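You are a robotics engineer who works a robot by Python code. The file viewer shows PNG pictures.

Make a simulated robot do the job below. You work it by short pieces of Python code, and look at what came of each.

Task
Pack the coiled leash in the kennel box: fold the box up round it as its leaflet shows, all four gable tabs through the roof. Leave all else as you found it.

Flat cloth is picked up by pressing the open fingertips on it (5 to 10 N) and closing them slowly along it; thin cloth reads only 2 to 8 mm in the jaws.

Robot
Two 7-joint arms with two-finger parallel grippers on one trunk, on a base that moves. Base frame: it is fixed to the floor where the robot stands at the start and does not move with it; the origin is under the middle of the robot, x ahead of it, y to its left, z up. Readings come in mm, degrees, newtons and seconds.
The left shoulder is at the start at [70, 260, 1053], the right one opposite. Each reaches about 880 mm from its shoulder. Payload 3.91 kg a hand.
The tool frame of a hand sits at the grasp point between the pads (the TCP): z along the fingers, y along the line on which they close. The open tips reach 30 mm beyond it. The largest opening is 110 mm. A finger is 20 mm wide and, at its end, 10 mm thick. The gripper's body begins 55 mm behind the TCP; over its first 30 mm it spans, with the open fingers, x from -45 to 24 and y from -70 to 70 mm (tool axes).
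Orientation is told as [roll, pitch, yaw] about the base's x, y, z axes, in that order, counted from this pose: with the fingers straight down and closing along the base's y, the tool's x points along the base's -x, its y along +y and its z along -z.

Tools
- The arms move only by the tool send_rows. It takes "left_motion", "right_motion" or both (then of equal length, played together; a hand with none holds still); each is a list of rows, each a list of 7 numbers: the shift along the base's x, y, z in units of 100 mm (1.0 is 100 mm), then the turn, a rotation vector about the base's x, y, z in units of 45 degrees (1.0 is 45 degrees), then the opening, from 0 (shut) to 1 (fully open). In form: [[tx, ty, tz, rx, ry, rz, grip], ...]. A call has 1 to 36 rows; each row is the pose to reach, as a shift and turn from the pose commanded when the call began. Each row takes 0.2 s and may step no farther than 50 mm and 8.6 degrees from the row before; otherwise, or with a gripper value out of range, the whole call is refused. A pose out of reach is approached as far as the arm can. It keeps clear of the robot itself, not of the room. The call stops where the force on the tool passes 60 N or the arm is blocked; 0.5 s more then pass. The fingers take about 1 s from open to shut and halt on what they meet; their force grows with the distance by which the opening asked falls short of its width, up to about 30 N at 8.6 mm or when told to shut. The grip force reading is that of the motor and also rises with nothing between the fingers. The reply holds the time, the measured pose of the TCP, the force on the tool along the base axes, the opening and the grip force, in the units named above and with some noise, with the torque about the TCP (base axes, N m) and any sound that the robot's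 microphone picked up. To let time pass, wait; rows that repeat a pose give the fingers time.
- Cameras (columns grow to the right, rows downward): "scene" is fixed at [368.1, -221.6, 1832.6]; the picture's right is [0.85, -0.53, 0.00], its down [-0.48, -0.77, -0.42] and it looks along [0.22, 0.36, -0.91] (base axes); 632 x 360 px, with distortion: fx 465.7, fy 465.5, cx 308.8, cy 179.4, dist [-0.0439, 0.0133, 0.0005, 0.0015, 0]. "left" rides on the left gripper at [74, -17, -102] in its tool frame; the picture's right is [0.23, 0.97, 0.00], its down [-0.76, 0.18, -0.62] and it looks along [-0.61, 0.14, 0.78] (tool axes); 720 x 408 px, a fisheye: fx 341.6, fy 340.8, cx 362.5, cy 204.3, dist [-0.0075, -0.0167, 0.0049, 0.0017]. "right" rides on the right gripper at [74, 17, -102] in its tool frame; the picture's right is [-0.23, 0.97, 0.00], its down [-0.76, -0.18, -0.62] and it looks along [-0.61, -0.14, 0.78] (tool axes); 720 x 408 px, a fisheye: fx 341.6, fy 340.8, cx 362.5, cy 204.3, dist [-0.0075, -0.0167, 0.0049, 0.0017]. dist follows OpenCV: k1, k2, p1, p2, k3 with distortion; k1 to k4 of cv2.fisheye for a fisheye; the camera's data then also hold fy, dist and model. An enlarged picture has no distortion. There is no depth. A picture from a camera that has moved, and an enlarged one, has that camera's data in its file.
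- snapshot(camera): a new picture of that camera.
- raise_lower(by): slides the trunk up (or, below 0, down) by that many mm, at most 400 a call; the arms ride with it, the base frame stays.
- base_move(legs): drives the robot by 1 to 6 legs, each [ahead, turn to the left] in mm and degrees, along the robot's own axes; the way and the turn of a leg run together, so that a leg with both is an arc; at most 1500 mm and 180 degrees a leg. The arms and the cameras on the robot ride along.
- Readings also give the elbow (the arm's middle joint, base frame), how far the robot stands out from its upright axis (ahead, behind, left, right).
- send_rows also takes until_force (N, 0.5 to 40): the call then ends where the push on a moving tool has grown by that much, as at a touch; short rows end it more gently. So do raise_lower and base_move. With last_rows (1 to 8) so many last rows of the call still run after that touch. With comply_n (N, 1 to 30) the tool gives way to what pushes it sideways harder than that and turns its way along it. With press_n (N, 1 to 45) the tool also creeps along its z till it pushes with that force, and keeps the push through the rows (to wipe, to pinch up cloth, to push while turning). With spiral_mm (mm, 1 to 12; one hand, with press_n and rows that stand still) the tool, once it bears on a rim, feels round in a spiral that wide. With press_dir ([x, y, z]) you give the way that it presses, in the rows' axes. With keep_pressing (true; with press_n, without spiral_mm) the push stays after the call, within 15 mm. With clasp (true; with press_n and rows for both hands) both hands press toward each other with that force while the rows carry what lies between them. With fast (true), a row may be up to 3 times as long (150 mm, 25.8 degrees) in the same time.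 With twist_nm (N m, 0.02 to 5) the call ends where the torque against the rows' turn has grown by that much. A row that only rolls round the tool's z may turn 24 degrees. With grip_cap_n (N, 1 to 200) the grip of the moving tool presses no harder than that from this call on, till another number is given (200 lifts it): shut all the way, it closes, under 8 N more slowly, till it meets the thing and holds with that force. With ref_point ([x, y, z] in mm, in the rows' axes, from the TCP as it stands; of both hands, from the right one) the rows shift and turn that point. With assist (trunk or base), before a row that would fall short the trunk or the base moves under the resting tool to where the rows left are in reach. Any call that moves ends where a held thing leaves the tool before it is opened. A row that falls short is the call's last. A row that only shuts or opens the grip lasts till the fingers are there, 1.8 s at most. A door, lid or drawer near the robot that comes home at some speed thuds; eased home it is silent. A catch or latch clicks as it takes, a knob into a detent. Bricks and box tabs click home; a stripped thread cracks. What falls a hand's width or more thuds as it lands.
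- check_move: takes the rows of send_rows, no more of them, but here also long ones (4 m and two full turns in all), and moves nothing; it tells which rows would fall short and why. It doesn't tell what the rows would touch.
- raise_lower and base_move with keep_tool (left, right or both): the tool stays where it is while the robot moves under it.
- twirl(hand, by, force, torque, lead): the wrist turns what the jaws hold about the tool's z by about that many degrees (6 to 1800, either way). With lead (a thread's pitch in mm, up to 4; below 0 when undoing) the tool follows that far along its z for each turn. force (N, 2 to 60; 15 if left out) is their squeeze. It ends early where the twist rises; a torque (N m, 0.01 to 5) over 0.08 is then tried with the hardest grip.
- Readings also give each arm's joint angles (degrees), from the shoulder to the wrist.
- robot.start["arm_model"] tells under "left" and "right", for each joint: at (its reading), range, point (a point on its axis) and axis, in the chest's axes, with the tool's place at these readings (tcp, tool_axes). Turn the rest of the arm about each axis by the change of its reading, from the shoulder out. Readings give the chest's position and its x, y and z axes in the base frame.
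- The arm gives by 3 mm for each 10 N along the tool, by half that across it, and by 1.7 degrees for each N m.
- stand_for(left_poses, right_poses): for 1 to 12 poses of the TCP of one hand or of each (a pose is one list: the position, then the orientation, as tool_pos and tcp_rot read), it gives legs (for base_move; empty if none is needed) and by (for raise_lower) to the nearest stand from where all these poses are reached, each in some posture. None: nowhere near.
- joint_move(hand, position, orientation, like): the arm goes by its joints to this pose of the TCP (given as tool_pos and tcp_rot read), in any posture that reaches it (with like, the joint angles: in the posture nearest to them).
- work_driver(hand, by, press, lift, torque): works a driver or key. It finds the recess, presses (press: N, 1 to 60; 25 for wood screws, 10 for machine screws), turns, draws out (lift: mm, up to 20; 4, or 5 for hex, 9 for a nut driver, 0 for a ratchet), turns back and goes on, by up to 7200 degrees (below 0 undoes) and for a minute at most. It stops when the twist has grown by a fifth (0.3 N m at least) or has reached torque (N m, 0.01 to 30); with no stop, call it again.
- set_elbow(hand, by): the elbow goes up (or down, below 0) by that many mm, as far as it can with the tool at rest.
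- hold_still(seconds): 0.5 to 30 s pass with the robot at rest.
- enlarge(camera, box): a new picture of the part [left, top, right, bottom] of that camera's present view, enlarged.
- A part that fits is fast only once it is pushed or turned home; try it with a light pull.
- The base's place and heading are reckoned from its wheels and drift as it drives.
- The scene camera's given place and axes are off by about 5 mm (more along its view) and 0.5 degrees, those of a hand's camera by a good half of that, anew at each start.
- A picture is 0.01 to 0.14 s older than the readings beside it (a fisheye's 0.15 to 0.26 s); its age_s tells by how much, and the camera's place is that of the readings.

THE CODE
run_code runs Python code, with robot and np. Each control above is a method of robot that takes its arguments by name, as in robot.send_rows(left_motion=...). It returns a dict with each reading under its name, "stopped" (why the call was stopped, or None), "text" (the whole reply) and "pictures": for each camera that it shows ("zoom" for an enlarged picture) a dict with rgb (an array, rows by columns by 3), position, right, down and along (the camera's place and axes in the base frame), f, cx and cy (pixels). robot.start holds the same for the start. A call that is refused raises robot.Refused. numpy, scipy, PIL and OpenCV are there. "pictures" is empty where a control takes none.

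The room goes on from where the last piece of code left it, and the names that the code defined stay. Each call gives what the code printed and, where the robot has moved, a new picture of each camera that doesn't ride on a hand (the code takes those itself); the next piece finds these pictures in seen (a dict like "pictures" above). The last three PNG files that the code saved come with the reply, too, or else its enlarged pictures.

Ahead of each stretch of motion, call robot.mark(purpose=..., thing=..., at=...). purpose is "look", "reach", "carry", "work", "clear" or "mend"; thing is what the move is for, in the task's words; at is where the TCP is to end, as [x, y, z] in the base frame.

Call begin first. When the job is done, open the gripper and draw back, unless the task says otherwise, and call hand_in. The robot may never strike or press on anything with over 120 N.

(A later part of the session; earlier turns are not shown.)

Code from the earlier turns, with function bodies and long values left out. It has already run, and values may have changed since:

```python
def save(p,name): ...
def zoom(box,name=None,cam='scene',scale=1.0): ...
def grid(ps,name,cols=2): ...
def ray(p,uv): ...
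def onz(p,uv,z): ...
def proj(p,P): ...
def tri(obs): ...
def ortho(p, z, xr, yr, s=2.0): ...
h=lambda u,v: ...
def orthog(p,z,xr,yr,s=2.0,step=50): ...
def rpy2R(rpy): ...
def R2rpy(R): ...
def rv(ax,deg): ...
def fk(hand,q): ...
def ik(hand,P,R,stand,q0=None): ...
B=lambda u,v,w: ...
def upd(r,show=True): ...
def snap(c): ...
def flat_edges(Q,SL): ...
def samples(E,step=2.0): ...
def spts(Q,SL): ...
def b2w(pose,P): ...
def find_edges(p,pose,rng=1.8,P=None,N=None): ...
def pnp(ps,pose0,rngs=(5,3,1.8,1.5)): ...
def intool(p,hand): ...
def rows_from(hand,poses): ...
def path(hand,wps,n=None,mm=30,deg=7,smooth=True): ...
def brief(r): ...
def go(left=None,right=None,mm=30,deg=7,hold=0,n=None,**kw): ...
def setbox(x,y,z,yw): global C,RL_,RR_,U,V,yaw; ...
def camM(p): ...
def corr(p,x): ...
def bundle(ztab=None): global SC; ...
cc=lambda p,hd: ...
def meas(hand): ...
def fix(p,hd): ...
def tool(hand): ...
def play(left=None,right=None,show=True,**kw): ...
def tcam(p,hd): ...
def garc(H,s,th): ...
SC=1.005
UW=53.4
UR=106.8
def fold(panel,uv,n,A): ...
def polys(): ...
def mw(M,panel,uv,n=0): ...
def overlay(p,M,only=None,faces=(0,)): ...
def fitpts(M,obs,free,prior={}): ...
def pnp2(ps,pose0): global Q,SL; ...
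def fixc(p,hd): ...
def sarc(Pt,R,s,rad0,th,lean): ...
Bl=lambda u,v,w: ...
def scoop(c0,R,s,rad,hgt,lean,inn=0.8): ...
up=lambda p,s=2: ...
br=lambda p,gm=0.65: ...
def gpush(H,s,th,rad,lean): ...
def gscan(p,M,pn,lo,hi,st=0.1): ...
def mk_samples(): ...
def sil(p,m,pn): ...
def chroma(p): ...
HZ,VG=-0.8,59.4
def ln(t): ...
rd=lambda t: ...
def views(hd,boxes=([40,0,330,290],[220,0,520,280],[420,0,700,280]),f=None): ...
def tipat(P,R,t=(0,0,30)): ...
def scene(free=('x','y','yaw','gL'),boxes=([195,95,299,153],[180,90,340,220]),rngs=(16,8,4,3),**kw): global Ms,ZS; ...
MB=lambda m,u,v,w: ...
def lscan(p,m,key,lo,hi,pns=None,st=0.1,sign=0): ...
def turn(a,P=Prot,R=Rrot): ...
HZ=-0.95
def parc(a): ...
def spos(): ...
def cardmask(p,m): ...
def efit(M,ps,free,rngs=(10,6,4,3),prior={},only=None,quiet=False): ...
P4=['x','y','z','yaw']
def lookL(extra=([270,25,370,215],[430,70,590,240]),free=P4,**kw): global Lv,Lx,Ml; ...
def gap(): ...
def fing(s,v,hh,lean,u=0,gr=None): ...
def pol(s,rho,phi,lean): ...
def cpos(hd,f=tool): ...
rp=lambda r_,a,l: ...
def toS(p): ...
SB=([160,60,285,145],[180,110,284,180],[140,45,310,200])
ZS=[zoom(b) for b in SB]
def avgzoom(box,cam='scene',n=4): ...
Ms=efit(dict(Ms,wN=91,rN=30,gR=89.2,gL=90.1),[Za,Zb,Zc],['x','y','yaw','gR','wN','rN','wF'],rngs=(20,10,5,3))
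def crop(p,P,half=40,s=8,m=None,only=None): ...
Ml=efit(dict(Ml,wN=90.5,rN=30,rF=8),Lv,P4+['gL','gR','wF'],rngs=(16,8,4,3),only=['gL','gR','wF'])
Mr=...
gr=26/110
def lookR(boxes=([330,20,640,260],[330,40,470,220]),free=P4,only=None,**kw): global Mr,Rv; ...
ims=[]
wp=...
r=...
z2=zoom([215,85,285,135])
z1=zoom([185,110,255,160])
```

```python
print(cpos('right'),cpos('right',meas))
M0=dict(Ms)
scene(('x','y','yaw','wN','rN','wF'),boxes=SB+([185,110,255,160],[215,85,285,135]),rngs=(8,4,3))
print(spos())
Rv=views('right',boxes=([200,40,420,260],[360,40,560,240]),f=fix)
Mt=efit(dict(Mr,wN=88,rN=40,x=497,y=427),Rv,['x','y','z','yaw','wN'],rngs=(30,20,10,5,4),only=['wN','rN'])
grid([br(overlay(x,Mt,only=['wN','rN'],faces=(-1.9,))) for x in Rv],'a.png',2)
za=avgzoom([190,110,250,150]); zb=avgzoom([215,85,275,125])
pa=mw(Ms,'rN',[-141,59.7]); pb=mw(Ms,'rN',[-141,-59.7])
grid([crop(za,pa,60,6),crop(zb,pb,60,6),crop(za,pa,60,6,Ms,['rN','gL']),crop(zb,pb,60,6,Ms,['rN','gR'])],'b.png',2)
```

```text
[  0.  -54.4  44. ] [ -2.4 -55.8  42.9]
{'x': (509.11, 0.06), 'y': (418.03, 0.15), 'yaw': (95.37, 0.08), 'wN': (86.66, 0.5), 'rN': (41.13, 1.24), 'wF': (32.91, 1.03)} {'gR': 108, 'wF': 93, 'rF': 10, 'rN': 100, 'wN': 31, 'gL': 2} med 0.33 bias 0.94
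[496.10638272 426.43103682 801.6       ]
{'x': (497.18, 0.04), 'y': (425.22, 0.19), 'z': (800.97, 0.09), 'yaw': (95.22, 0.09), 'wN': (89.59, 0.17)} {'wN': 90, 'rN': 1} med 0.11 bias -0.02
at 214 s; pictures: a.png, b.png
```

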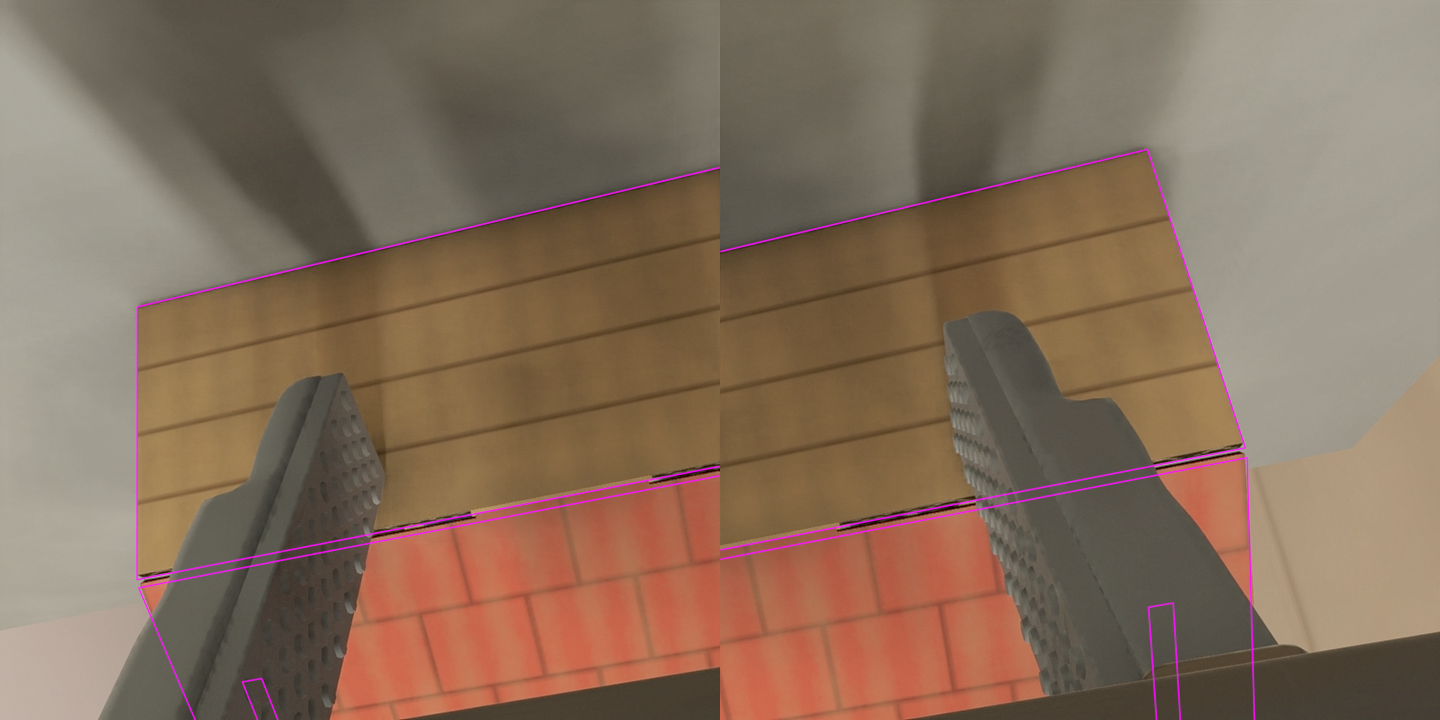

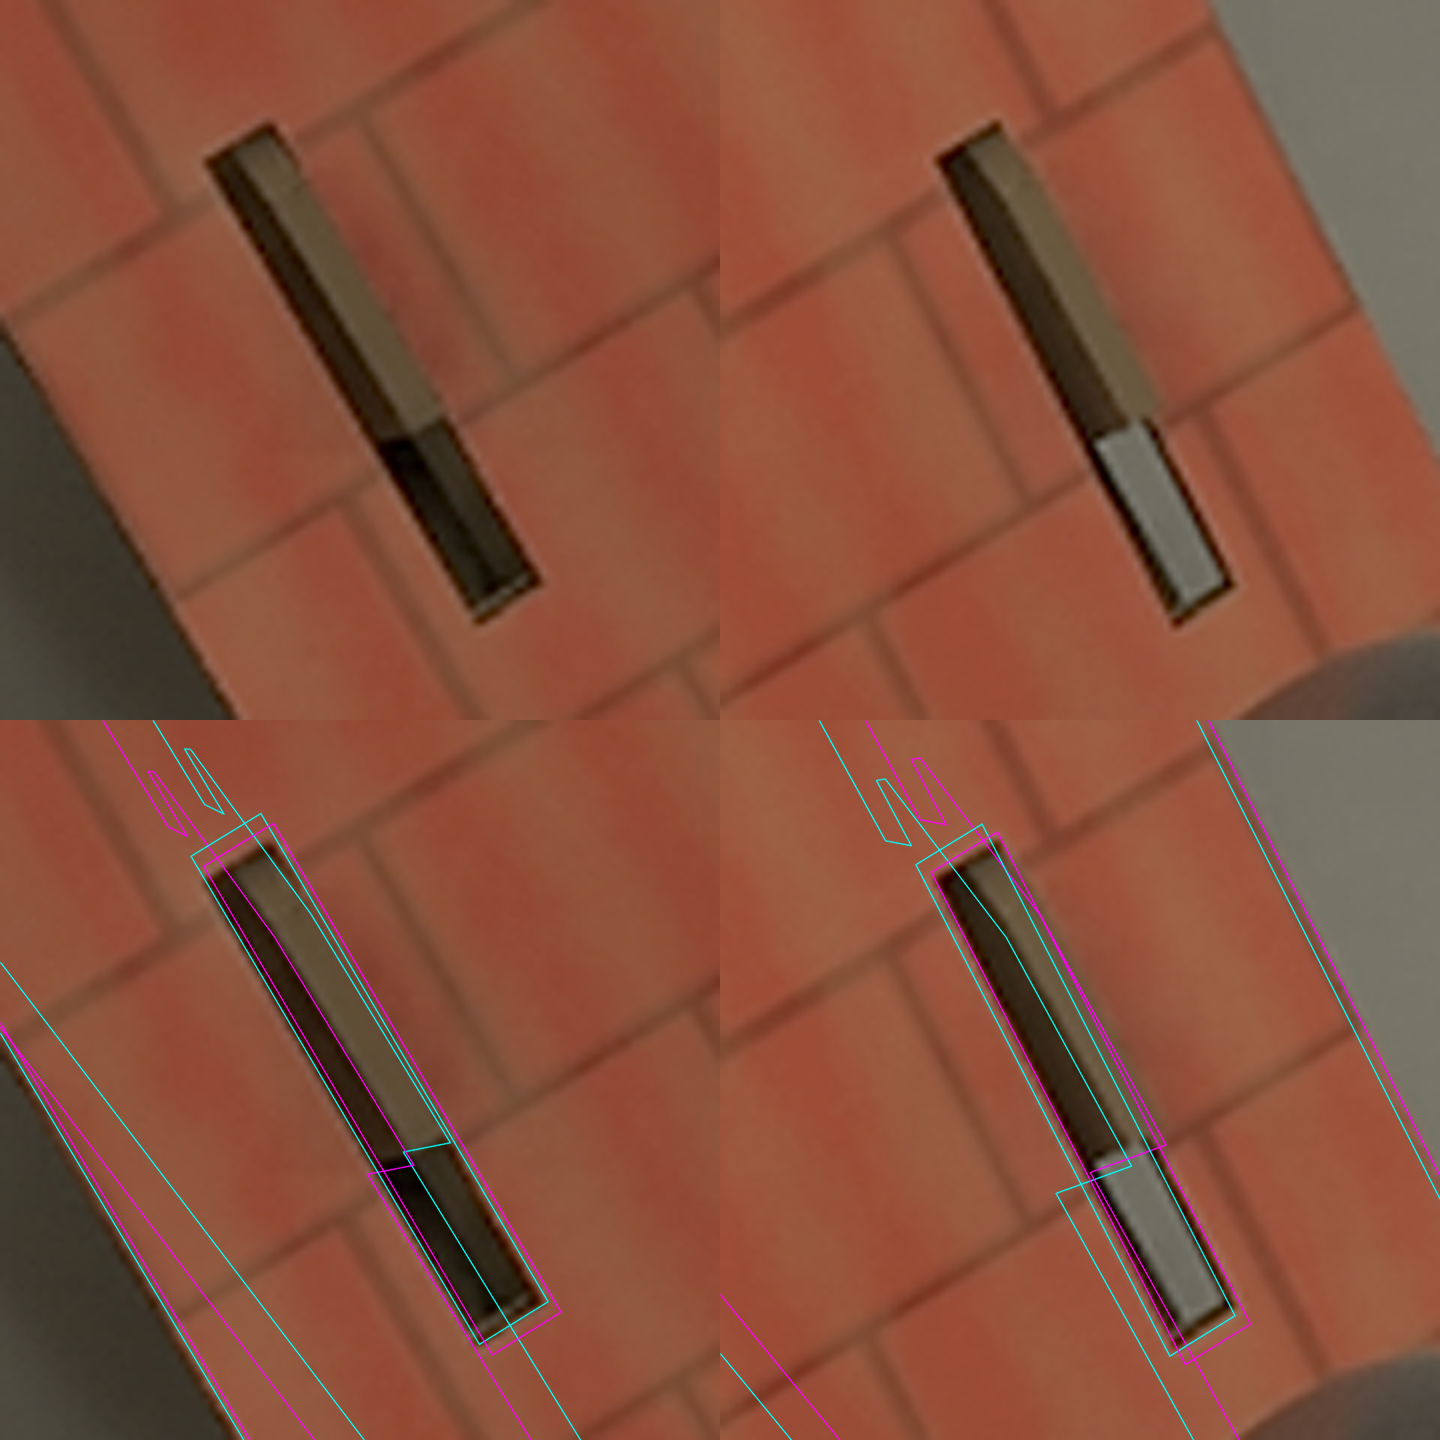

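```python
robot.mark(purpose='work',thing='right wall and roof of the kennel box',at=[float(x) for x in pol(-1,44,96.5,35)[0]])
r=play(right=[pol(-1,44,f_,35) for f_ in (91.5,93,94.5,95.5,96.5,96.5,96.5,96.5)],until_force=4)
def slots(side='N'):
    global za,zb
    za=avgzoom([180,105,240,145]); zb=avgzoom([215,80,275,120]); s=-1 if side=='N' else 1
    pa=mw(Ms,'r'+side,[s*141,59.7]); pb=mw(Ms,'r'+side,[s*141,-59.7])
    return [crop(za,pa,60,6),crop(zb,pb,60,6)]
scene(('x','y','yaw','wN','rN','wF'),boxes=SB+([185,110,255,160],[215,85,285,135]),rngs=(16,8,4,3),wN=94,rN=38)
print(spos())
grid(slots(),'b.png',2)
grid([br(overlay(ZS[0],Ms,only=['wN','rN'])),br(ZS[3])],'a.png',2)
```

```text
t 216.2 stopped: None
  left [495.4, 444.5, 862.6] [0.2, -25.1, -84.8] F [0.6, 4.1, 17.3] T [0.0, 0.07, 0.02] w 28.3 gf 0.1
  right [502.8, 350.9, 863.3] [0.0, -34.5, 95.1] F [0.8, -2.0, 0.5] T [0.0, 0.01, -0.05] w 60.4 gf 0.1
  > left_mean force: [0.44, 3.43, 17.3]
  > left_still pressing with: 18
  > right_mean force: [-0.33, -1.51, 0.07]
  > right joints allow a turn about the tool's z of: [70.0, -280.0]
  > heard: click, click
  > stops so far: 1, the hardest at 76 N
{'x': (508.99, 0.08), 'y': (418.32, 0.18), 'yaw': (95.34, 0.09), 'wN': (92.56, 0.62), 'rN': (34.1, 1.49), 'wF': (33.19, 1.11)} {'gR': 92, 'wF': 96, 'rF': 12, 'rN': 65, 'wN': 24, 'gL': 1} med 0.32 bias 0.85
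[495.98916359 426.71910882 801.6       ]
at 216 s; pictures: scene, b.png, a.png
```

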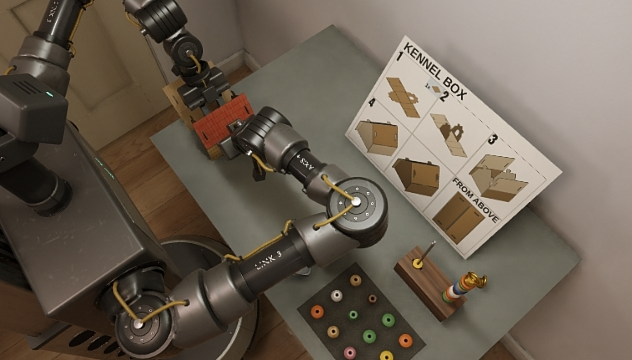

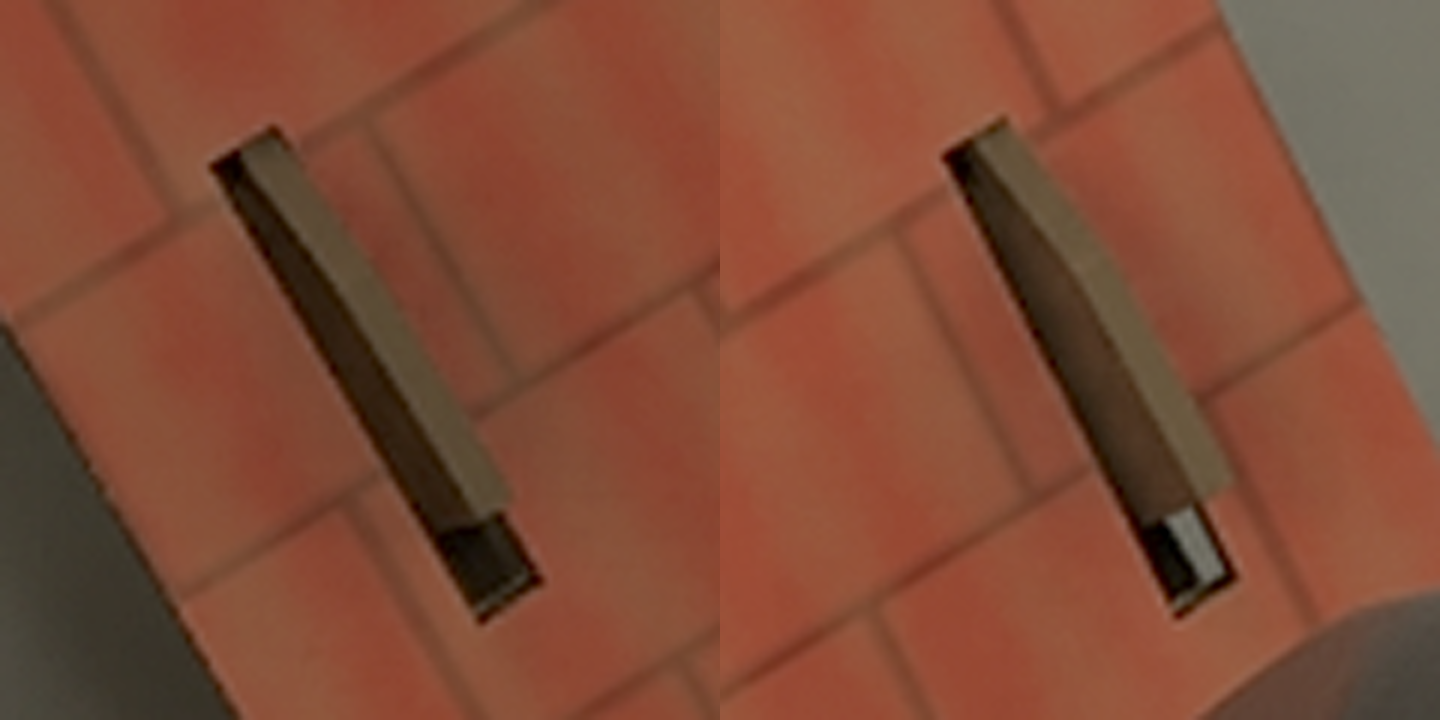

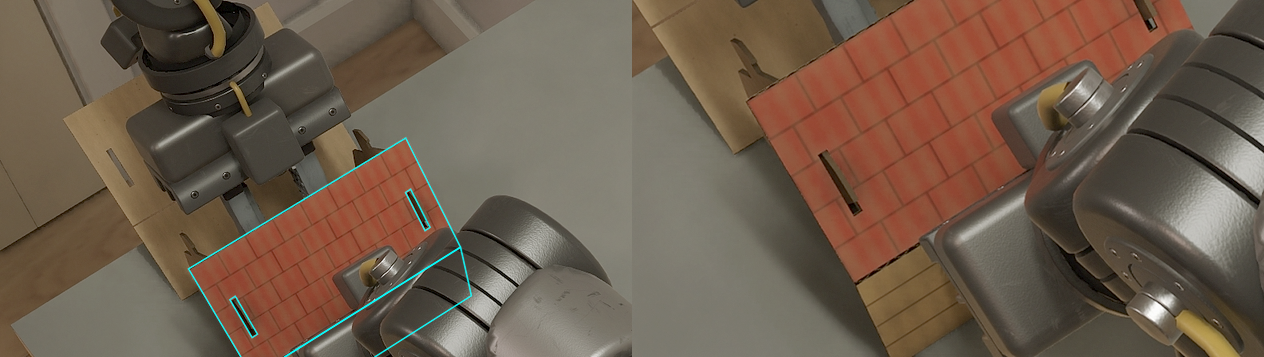

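```python
r=play(right=[pol(-1,44,f_,35) for f_ in (97.5,98.5,99.5,100,100,100,100)],until_force=3)
scene(('x','y','yaw','wN','rN','wF'),boxes=SB+([185,110,255,160],[215,85,285,135]),rngs=(16,8,4,3),wN=95,rN=37)
print(spos())
grid(slots(),'b.png',2)
grid([br(overlay(ZS[0],Ms,only=['wN','rN'])),br(ZS[3])],'a.png',2)
```

```text
t 217.3 stopped: stopped in row 3 (right hand): the force on the tool changed by as much as was asked; the commanded pose now lies on the row's line, as far along as the tool got
  left [495.4, 444.5, 862.6] [0.2, -25.1, -84.8] F [0.6, 2.9, 17.8] T [0.04, 0.04, 0.03] w 28.3 gf 0.0
  right [501.9, 351.3, 863.9] [-0.1, -34.5, 95.1] F [0.2, -2.0, 0.8] T [-0.05, 0.03, -0.04] w 60.4 gf 0.1
  > left_still pressing with: 18
  > right joints allow a turn about the tool's z of: [70.0, -280.0]
  > stops so far: 1, the hardest at 76 N
  > stopped in row 3 (right hand): the force on the tool changed by as much as was asked; the commanded pose now lies on the row's line, as far along as the tool got
{'x': (508.92, 0.07), 'y': (418.49, 0.18), 'yaw': (95.36, 0.1), 'wN': (92.59, 0.58), 'rN': (33.85, 1.39), 'wF': (33.53, 1.22)} {'gR': 94, 'wF': 96, 'rF': 11, 'rN': 76, 'wN': 20, 'gL': 3} med 0.31 bias 0.81
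[495.91866736 426.89210252 801.6       ]
at 217 s; pictures: scene, b.png, a.png
```

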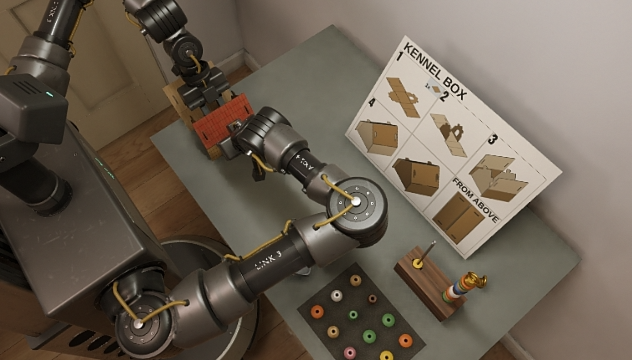

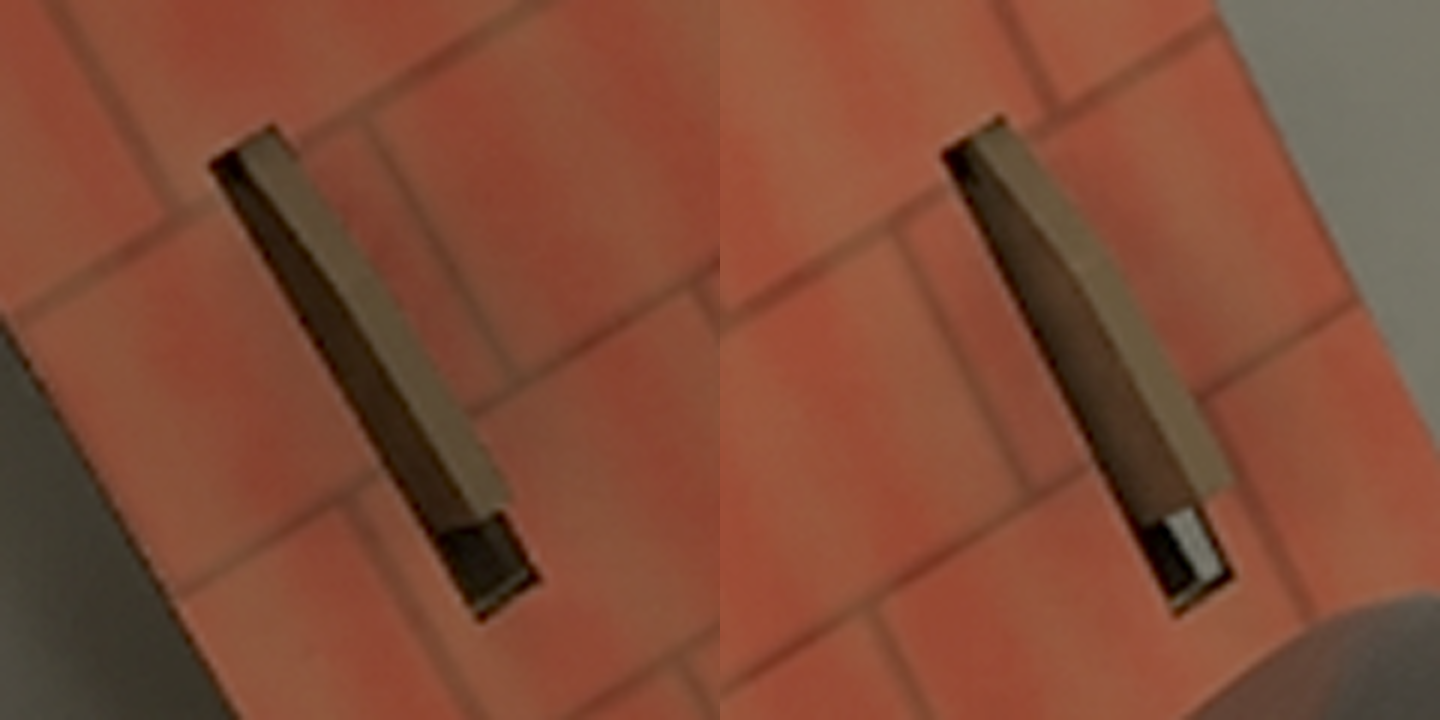

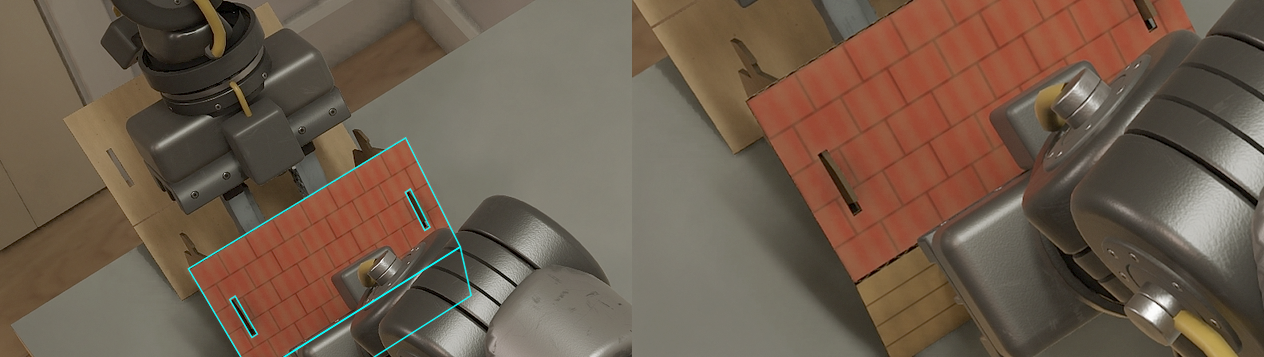

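```python
print(cpos('right'),cpos('right',meas))
Rv=views('right',boxes=([200,40,420,260],[360,40,560,240]),f=fix)
Mt=efit(dict(Mt,wN=95,rN=33),Rv,['x','y','z','yaw','wN'],rngs=(30,20,10,5,4),only=['wN','rN'])
l1=fixc(zoom([160,80,330,250],cam='left'),'left'); l2=fixc(zoom([400,110,570,280],cam='left'),'left')
Ml.update(wN=95,rN=33)
grid([br(overlay(x,Mt,only=['wN','rN'],faces=(-1.9,))) for x in Rv]+[br(l1,.45),br(l2,.45)],'a.png',2)
grid([overlay(dict(x,rgb=br(x,.45)),Ml,only=['wN','gL','gR']) for x in(l1,l2)],'b.png',2)
```

```text
[ -1.4 -50.1  44. ] [ -1.4 -50.1  44. ]
{'x': (497.7, 0.04), 'y': (425.42, 0.19), 'z': (801.4, 0.09), 'yaw': (95.31, 0.08), 'wN': (96.46, 0.18)} {'wN': 89, 'rN': 1} med 0.14 bias -0.02
at 217 s; pictures: a.png, b.png
```

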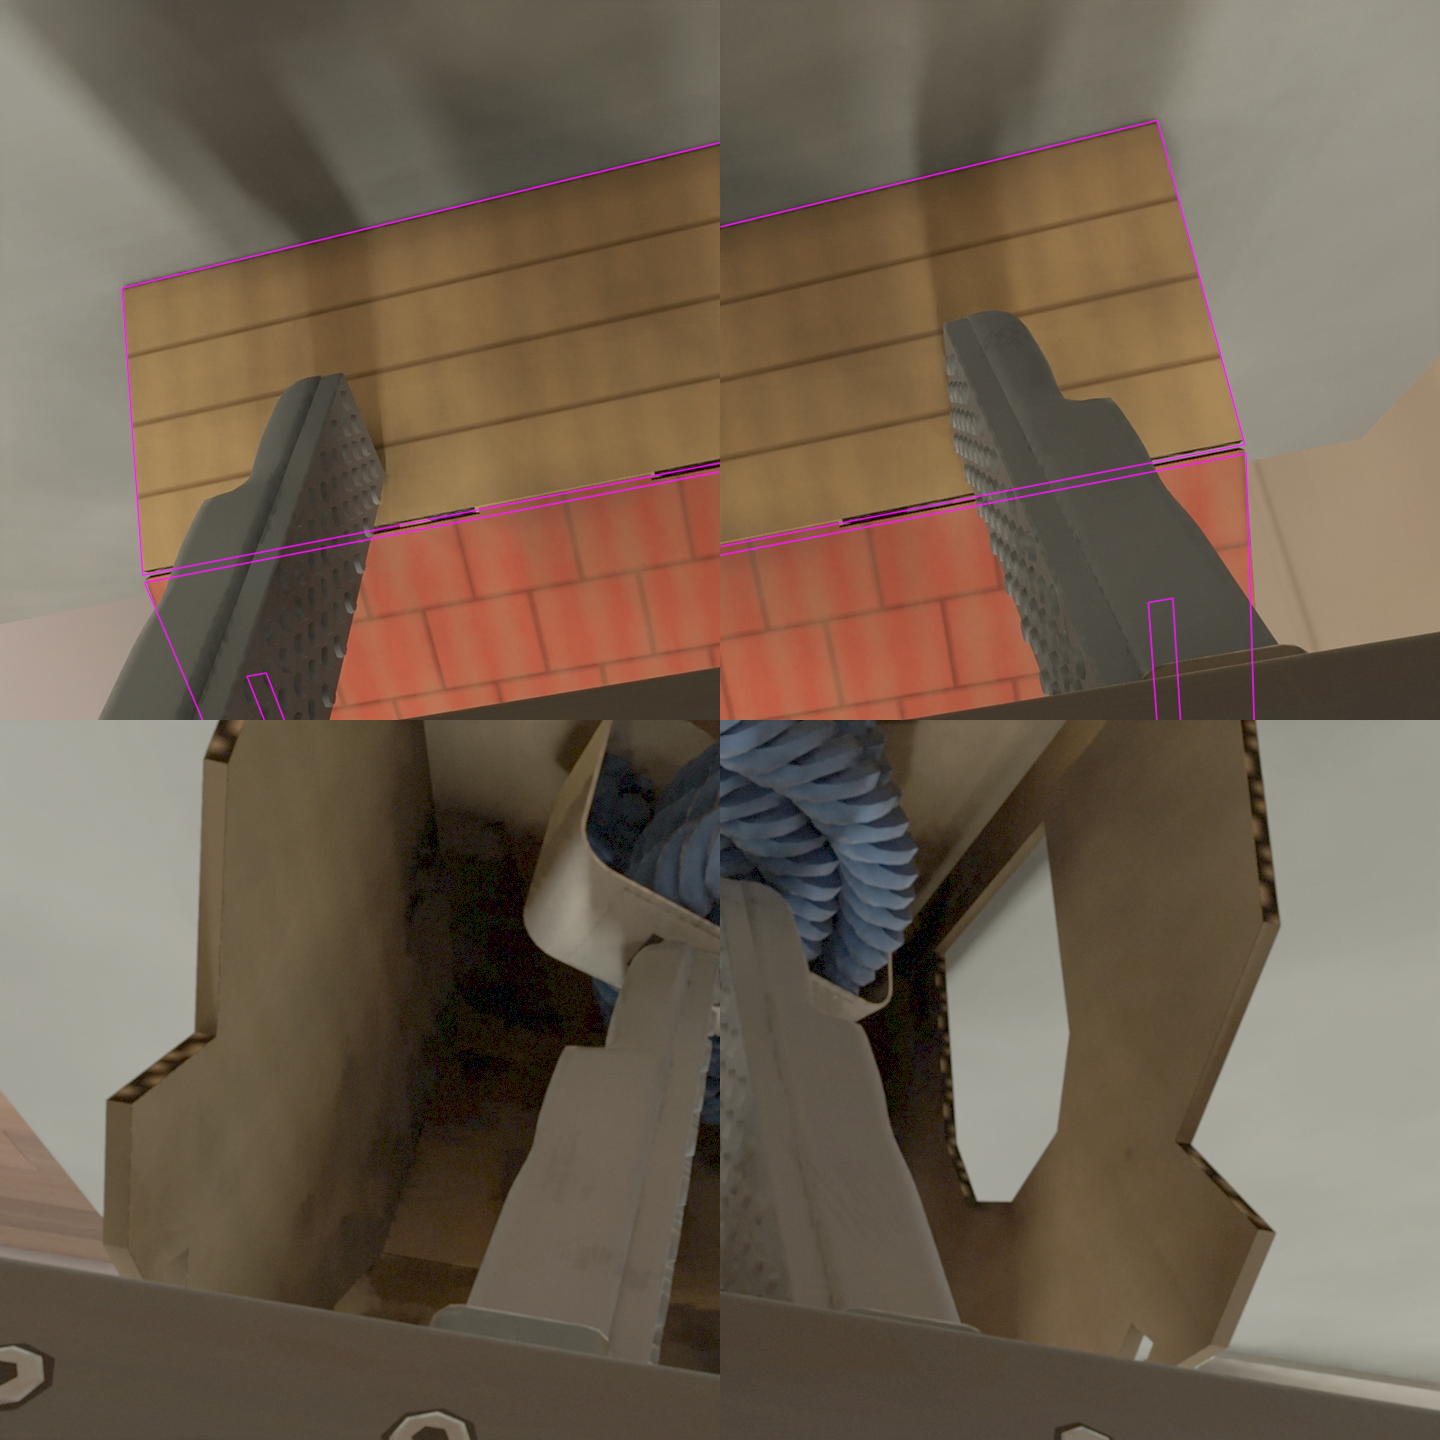

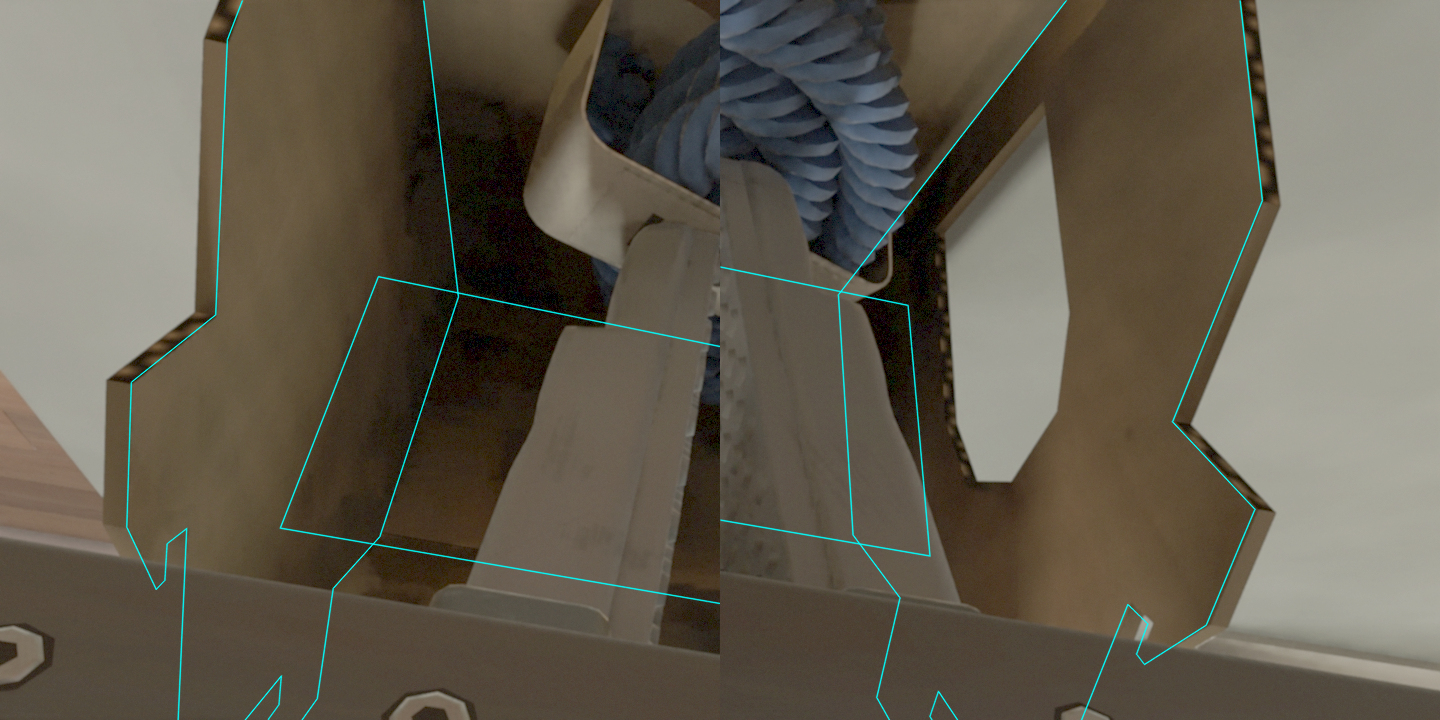

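```python
robot.mark(purpose='work',thing='right roof of the kennel box',at=[float(x) for x in fing(-1,26,77.5,35)[0]])
r=play(right=[fing(-1,v_,h_,35) for v_,h_ in((51.5,46),(52,50),(51.5,54),(49,58),(45.5,62.5),(42,67),(38.5,72),(35,77),(32.5,80))],until_force=5)
if not r['stopped']:
    r=play(right=[fing(-1,32.5-0.9*t_,80-0.45*t_,35) for t_ in(1,2,3,4,5,6,7,8,8,8)],until_force=5)
print(cpos('right',meas))
scene(('x','y','yaw','wN','rN','wF'),boxes=SB+([185,110,255,160],[215,85,285,135]),rngs=(16,8,4,3),wN=93,rN=37)
print(spos())
grid(slots(),'b.png',2)
grid([br(overlay(ZS[0],Ms,only=['wN','rN'])),br(ZS[3]),snap('left'),snap('right')],'a.png',2)
```

```text
t 219.8 stopped: None
  left [495.4, 444.5, 862.6] [0.2, -25.1, -84.8] F [0.7, 2.8, 16.6] T [0.06, 0.04, 0.01] w 28.3 gf 0.1
  right [501.0, 366.0, 899.4] [0.0, -35.1, 95.6] F [-0.8, -1.1, -0.1] T [0.02, 0.0, 0.01] w 60.4 gf 0.2
  > left_still pressing with: 18
  > right joints allow a turn about the tool's z of: [60.0, -280.0]
  > stops so far: 1, the hardest at 76 N
t 222.2 stopped: stopped in row 10 (right hand): the force on the tool changed by as much as was asked; the commanded pose now lies on the row's line, as far along as the tool got
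  left [495.4, 444.4, 862.6] [0.2, -25.1, -84.8] F [0.9, 3.6, 16.7] T [0.07, 0.06, 0.02] w 28.3 gf 0.2
  right [501.6, 372.9, 895.7] [-0.3, -35.1, 95.3] F [0.2, -2.8, 0.3] T [-0.03, 0.0, -0.05] w 60.4 gf 0.0
  > left_mean force: [0.51, 3.62, 17.69]
  > left_still pressing with: 18
  > right_mean force: [0.61, -5.19, 2.93]
  > right joints allow a turn about the tool's z of: [60.0, -290.0]
  > stops so far: 1, the hardest at 76 N
  > stopped in row 10 (right hand): the force on the tool changed by as much as was asked; the commanded pose now lies on the row's line, as far along as the tool got
[  0.2 -28.4  76.1]
{'x': (509.48, 0.11), 'y': (417.02, 0.15), 'yaw': (95.45, 0.1), 'wN': (92.97, 0.44), 'rN': (42.78, 1.38), 'wF': (30.89, 1.1)} {'gL': 4, 'gR': 60, 'wF': 101, 'rF': 11, 'rN': 27, 'wN': 39} med 0.42 bias 1.44
[496.47627424 425.42453853 801.6       ]
at 222 s; pictures: scene, b.png, a.png
```

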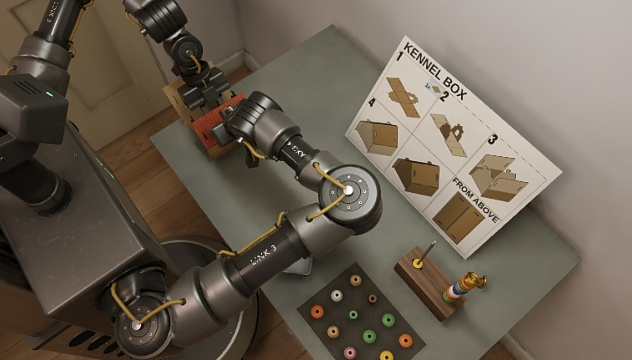

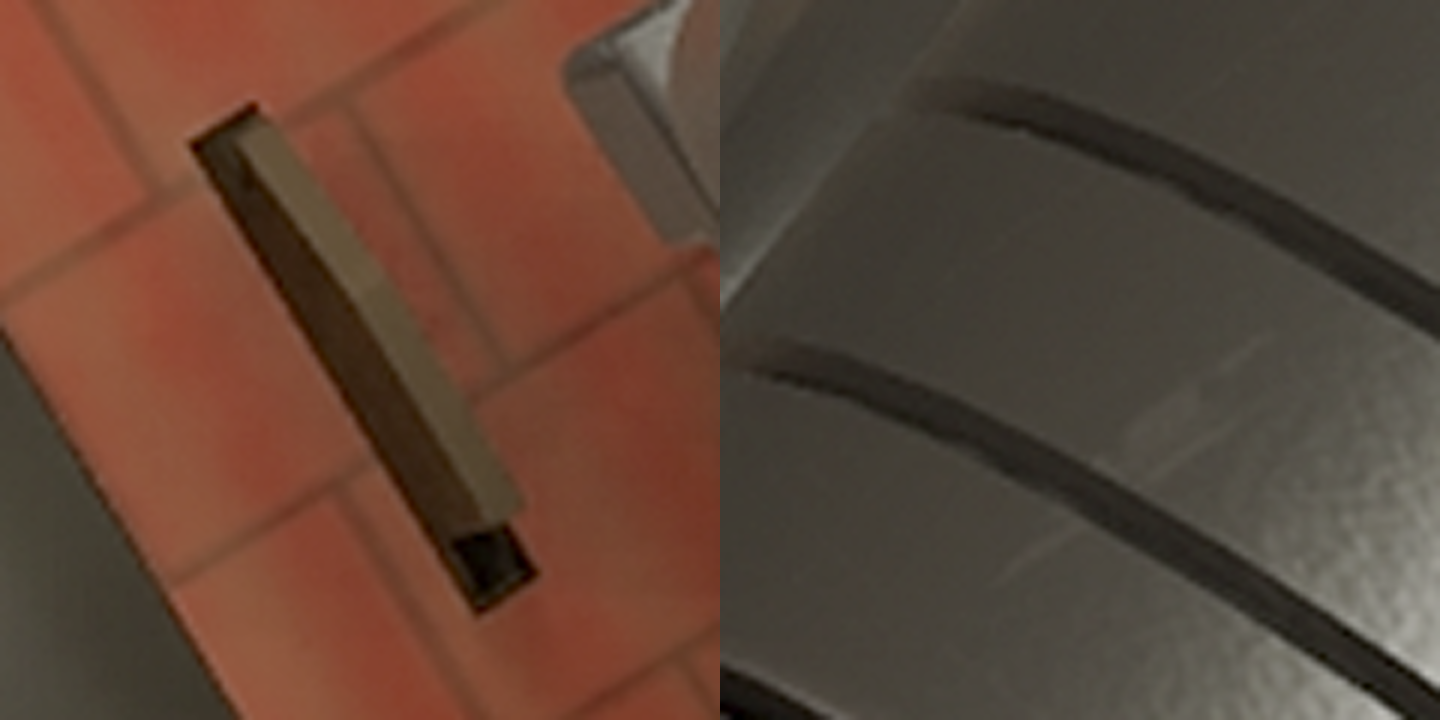

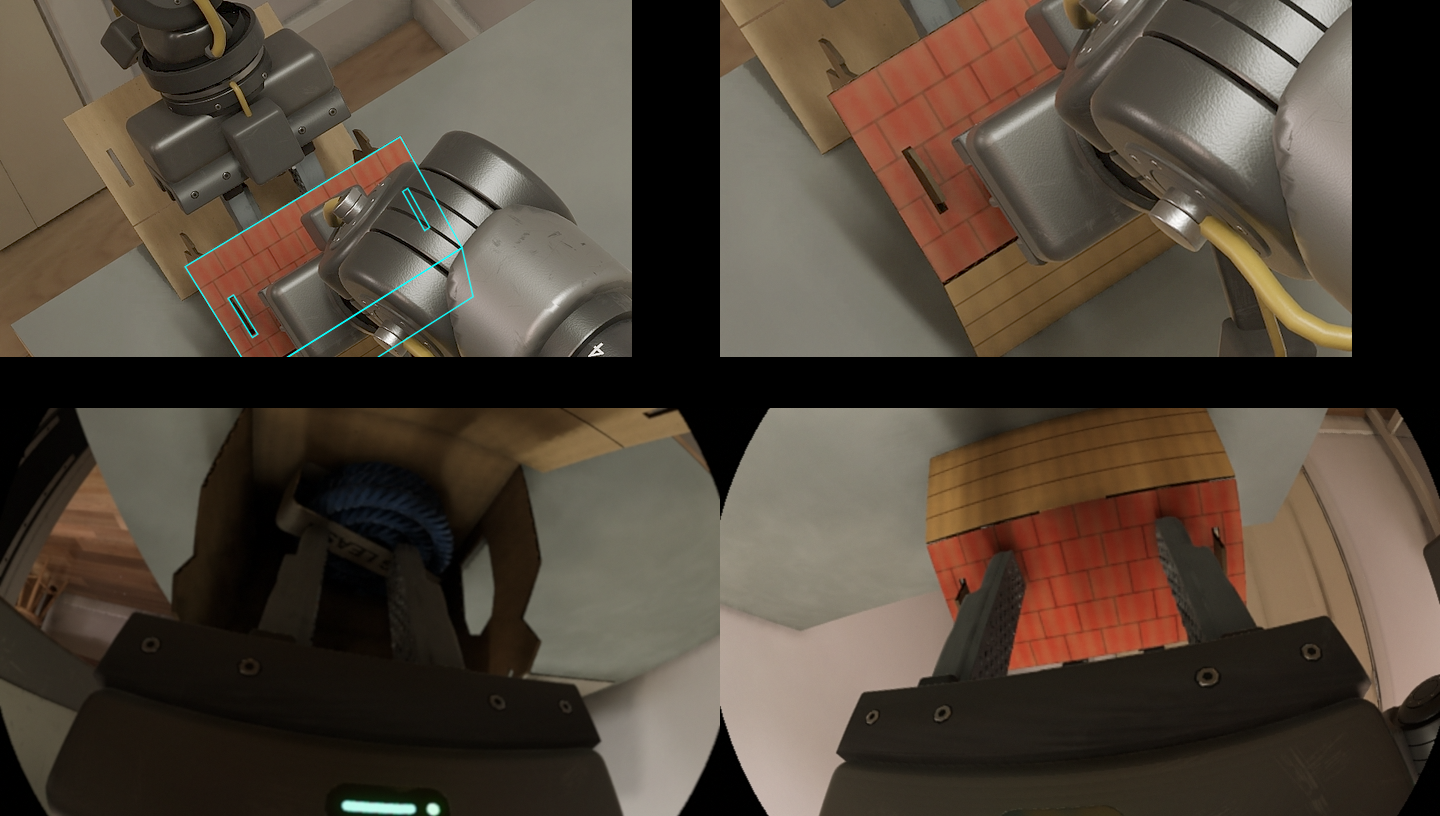

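```python
Rv=views('right',boxes=([190,30,400,240],[370,0,570,200]),f=fix)
Mt=efit(dict(Mt,wN=96,rN=37),Rv,['x','y','z','yaw','wN','rN'],rngs=(30,20,10,5,4),only=['wN','rN'])
t1=fix(zoom([190,120,310,240],cam='right'),'right'); t2=fix(zoom([440,90,560,210],cam='right'),'right')
grid([br(overlay(x,Mt,only=['wN','rN'],faces=(-1.9,))) for x in Rv]+[br(t1),br(t2)],'a.png',2)
lookL(free=list(P4)+['gR','gL','wF'],wN=96,rN=37)
```

```text
{'x': (498.63, 0.03), 'y': (425.87, 0.13), 'z': (800.92, 0.11), 'yaw': (95.28, 0.06), 'wN': (96.17, 0.15), 'rN': (35.44, 0.38)} {'wN': 71, 'rN': 16} med 0.15 bias 0.01
{'x': (497.61, 0.06), 'y': (428.7, 0.07), 'z': (802.88, 0.06), 'yaw': (95.08, 0.04), 'gR': (89.51, 0.05), 'gL': (90.55, 0.08), 'wF': (34.5, 0.18)} {'gL': 61, 'wF': 49, 'gR': 133, 'rF': 1} med 0.28 bias -1.62
at 222 s; pictures: a.png
```

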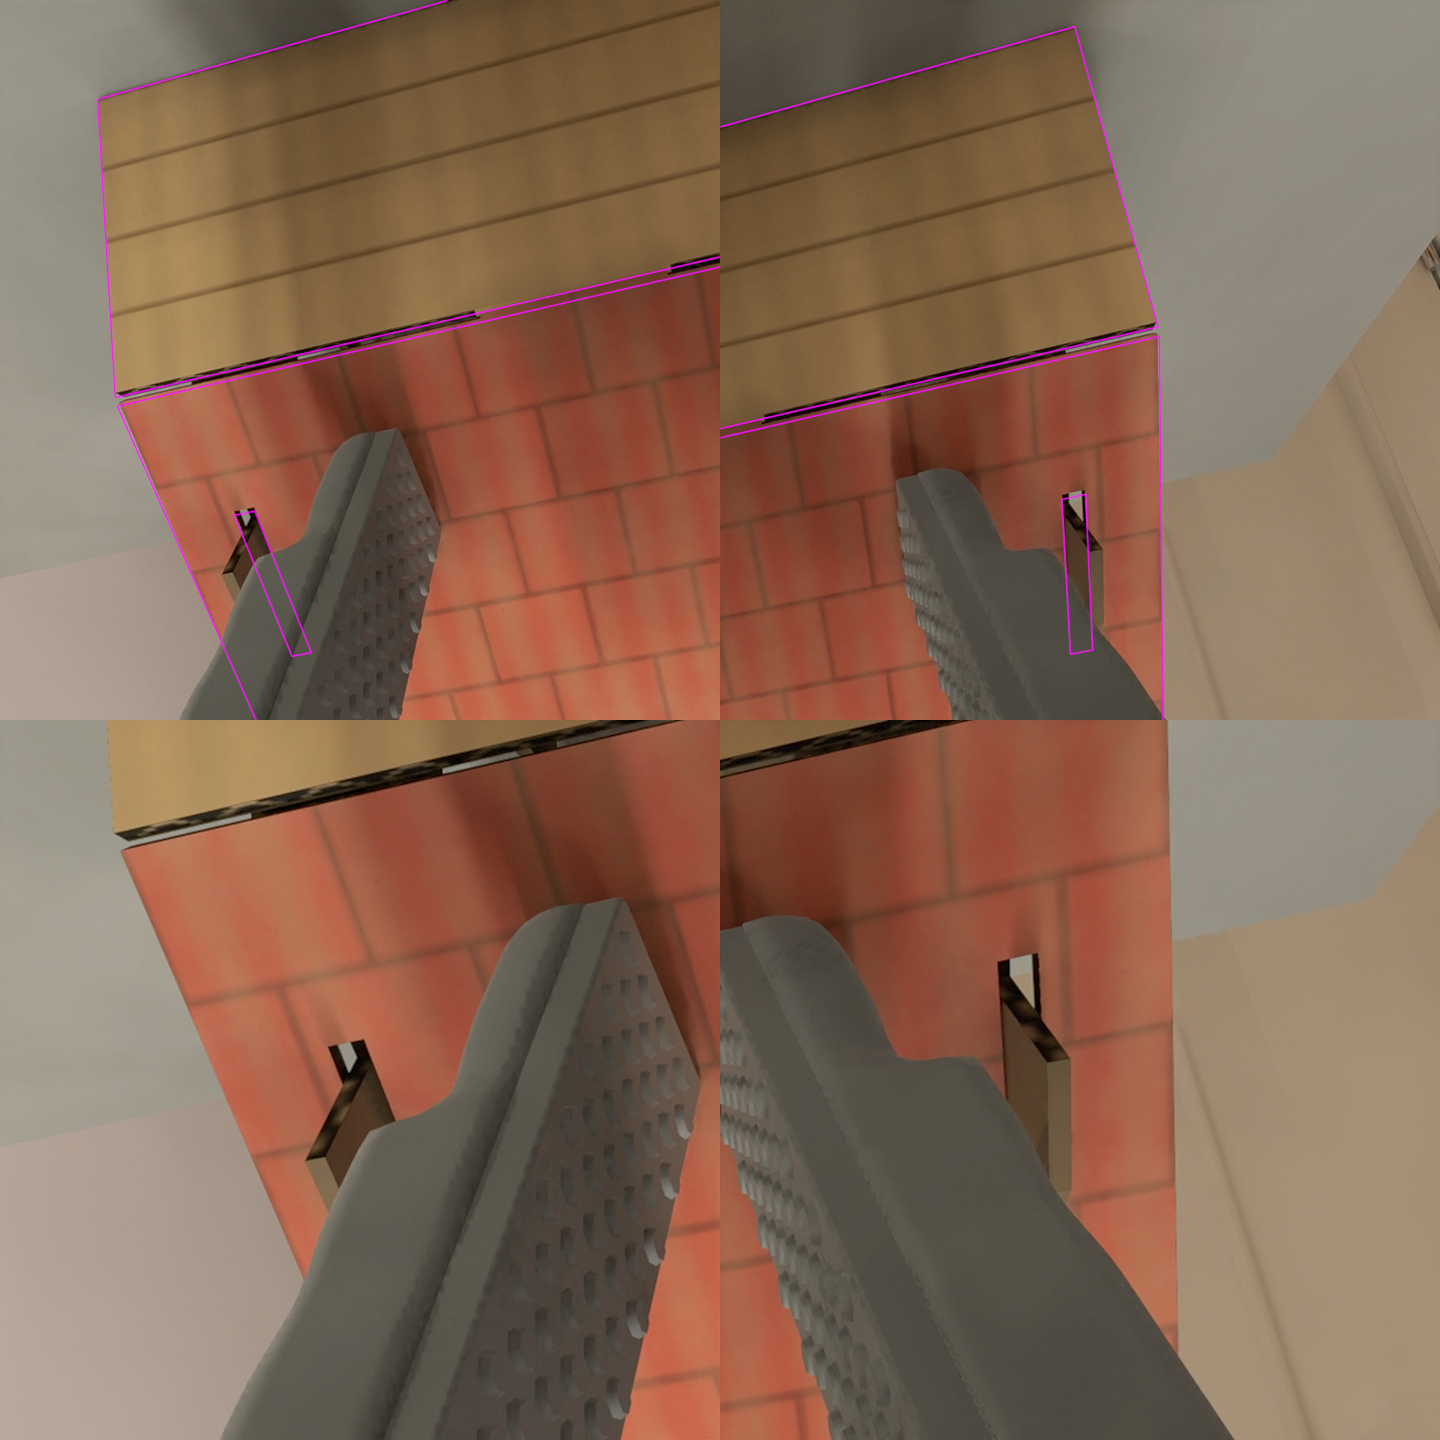

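```python
robot.mark(purpose='work',thing='right roof of the kennel box',at=[float(x) for x in fing(-1,35.5,72,35)[0]])
r=play(right=[fing(-1,v_,h_,35) for v_,h_ in((30,75.4),(32,74.7),(34,74.1),(35,73.8))])
r=play(right=[fing(-1,v_,h_,35) for v_,h_ in((35.3,73),(35.6,72.2),(35.8,71.4),(36,70.6),(36,69.8),(36,69))],until_force=4)
print(cpos('right',meas))
Rv=views('right',boxes=([190,30,400,240],[370,0,570,200]),f=fix)
Mt=efit(dict(Mt,wN=88,rN=48),Rv,['x','y','z','yaw','wN','rN'],rngs=(30,20,10,5,4),only=['wN','rN'])
scene(('x','y','yaw','wN','rN','wF','rF'),boxes=SB+([185,110,255,160],[215,85,285,135]),rngs=(16,8,4,3),wN=87,rN=49,wF=34.5)
print(spos())
grid([slots()[0],br(overlay(Rv[0],Mt,only=['wN','rN'],faces=(-1.9,)))],'b.png',2)
grid([br(overlay(ZS[0],Ms,only=['wN','rN','wF','rF'])),br(ZS[3])],'a.png',2)
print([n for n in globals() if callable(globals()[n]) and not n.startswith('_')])
```

```text
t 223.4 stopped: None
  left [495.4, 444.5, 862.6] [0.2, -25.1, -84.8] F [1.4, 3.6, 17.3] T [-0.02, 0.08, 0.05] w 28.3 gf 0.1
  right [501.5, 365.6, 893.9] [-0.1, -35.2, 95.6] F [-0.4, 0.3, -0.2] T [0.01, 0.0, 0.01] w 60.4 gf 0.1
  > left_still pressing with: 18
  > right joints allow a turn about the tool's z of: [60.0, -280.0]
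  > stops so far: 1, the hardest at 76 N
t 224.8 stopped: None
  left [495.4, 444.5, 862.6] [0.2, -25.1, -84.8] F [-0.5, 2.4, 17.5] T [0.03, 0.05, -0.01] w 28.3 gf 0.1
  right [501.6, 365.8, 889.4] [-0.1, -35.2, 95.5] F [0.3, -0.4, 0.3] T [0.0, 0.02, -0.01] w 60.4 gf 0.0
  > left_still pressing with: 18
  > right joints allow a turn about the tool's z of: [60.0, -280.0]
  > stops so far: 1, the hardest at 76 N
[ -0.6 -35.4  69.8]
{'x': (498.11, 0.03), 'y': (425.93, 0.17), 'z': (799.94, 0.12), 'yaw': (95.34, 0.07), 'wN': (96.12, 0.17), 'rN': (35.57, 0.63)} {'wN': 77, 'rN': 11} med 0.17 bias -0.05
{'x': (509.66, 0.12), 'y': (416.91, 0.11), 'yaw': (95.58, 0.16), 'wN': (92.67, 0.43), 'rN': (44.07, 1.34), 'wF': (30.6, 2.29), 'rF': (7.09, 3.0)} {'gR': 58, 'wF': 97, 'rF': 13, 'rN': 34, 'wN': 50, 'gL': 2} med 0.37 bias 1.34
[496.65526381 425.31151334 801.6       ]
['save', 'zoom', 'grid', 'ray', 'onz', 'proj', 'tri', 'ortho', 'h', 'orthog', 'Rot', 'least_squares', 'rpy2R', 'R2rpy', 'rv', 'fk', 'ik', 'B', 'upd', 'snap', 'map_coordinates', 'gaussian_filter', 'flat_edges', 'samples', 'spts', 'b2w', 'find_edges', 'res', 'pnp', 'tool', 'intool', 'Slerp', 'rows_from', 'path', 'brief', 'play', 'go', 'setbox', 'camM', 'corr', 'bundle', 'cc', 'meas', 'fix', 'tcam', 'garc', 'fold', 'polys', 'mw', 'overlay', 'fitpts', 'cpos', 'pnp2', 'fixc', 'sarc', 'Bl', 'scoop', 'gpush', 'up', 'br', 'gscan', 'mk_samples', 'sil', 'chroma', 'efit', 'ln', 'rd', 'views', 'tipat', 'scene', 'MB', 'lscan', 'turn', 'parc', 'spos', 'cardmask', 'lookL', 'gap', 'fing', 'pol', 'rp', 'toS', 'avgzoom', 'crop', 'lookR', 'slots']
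at 225 s; pictures: scene, b.png, a.png
```

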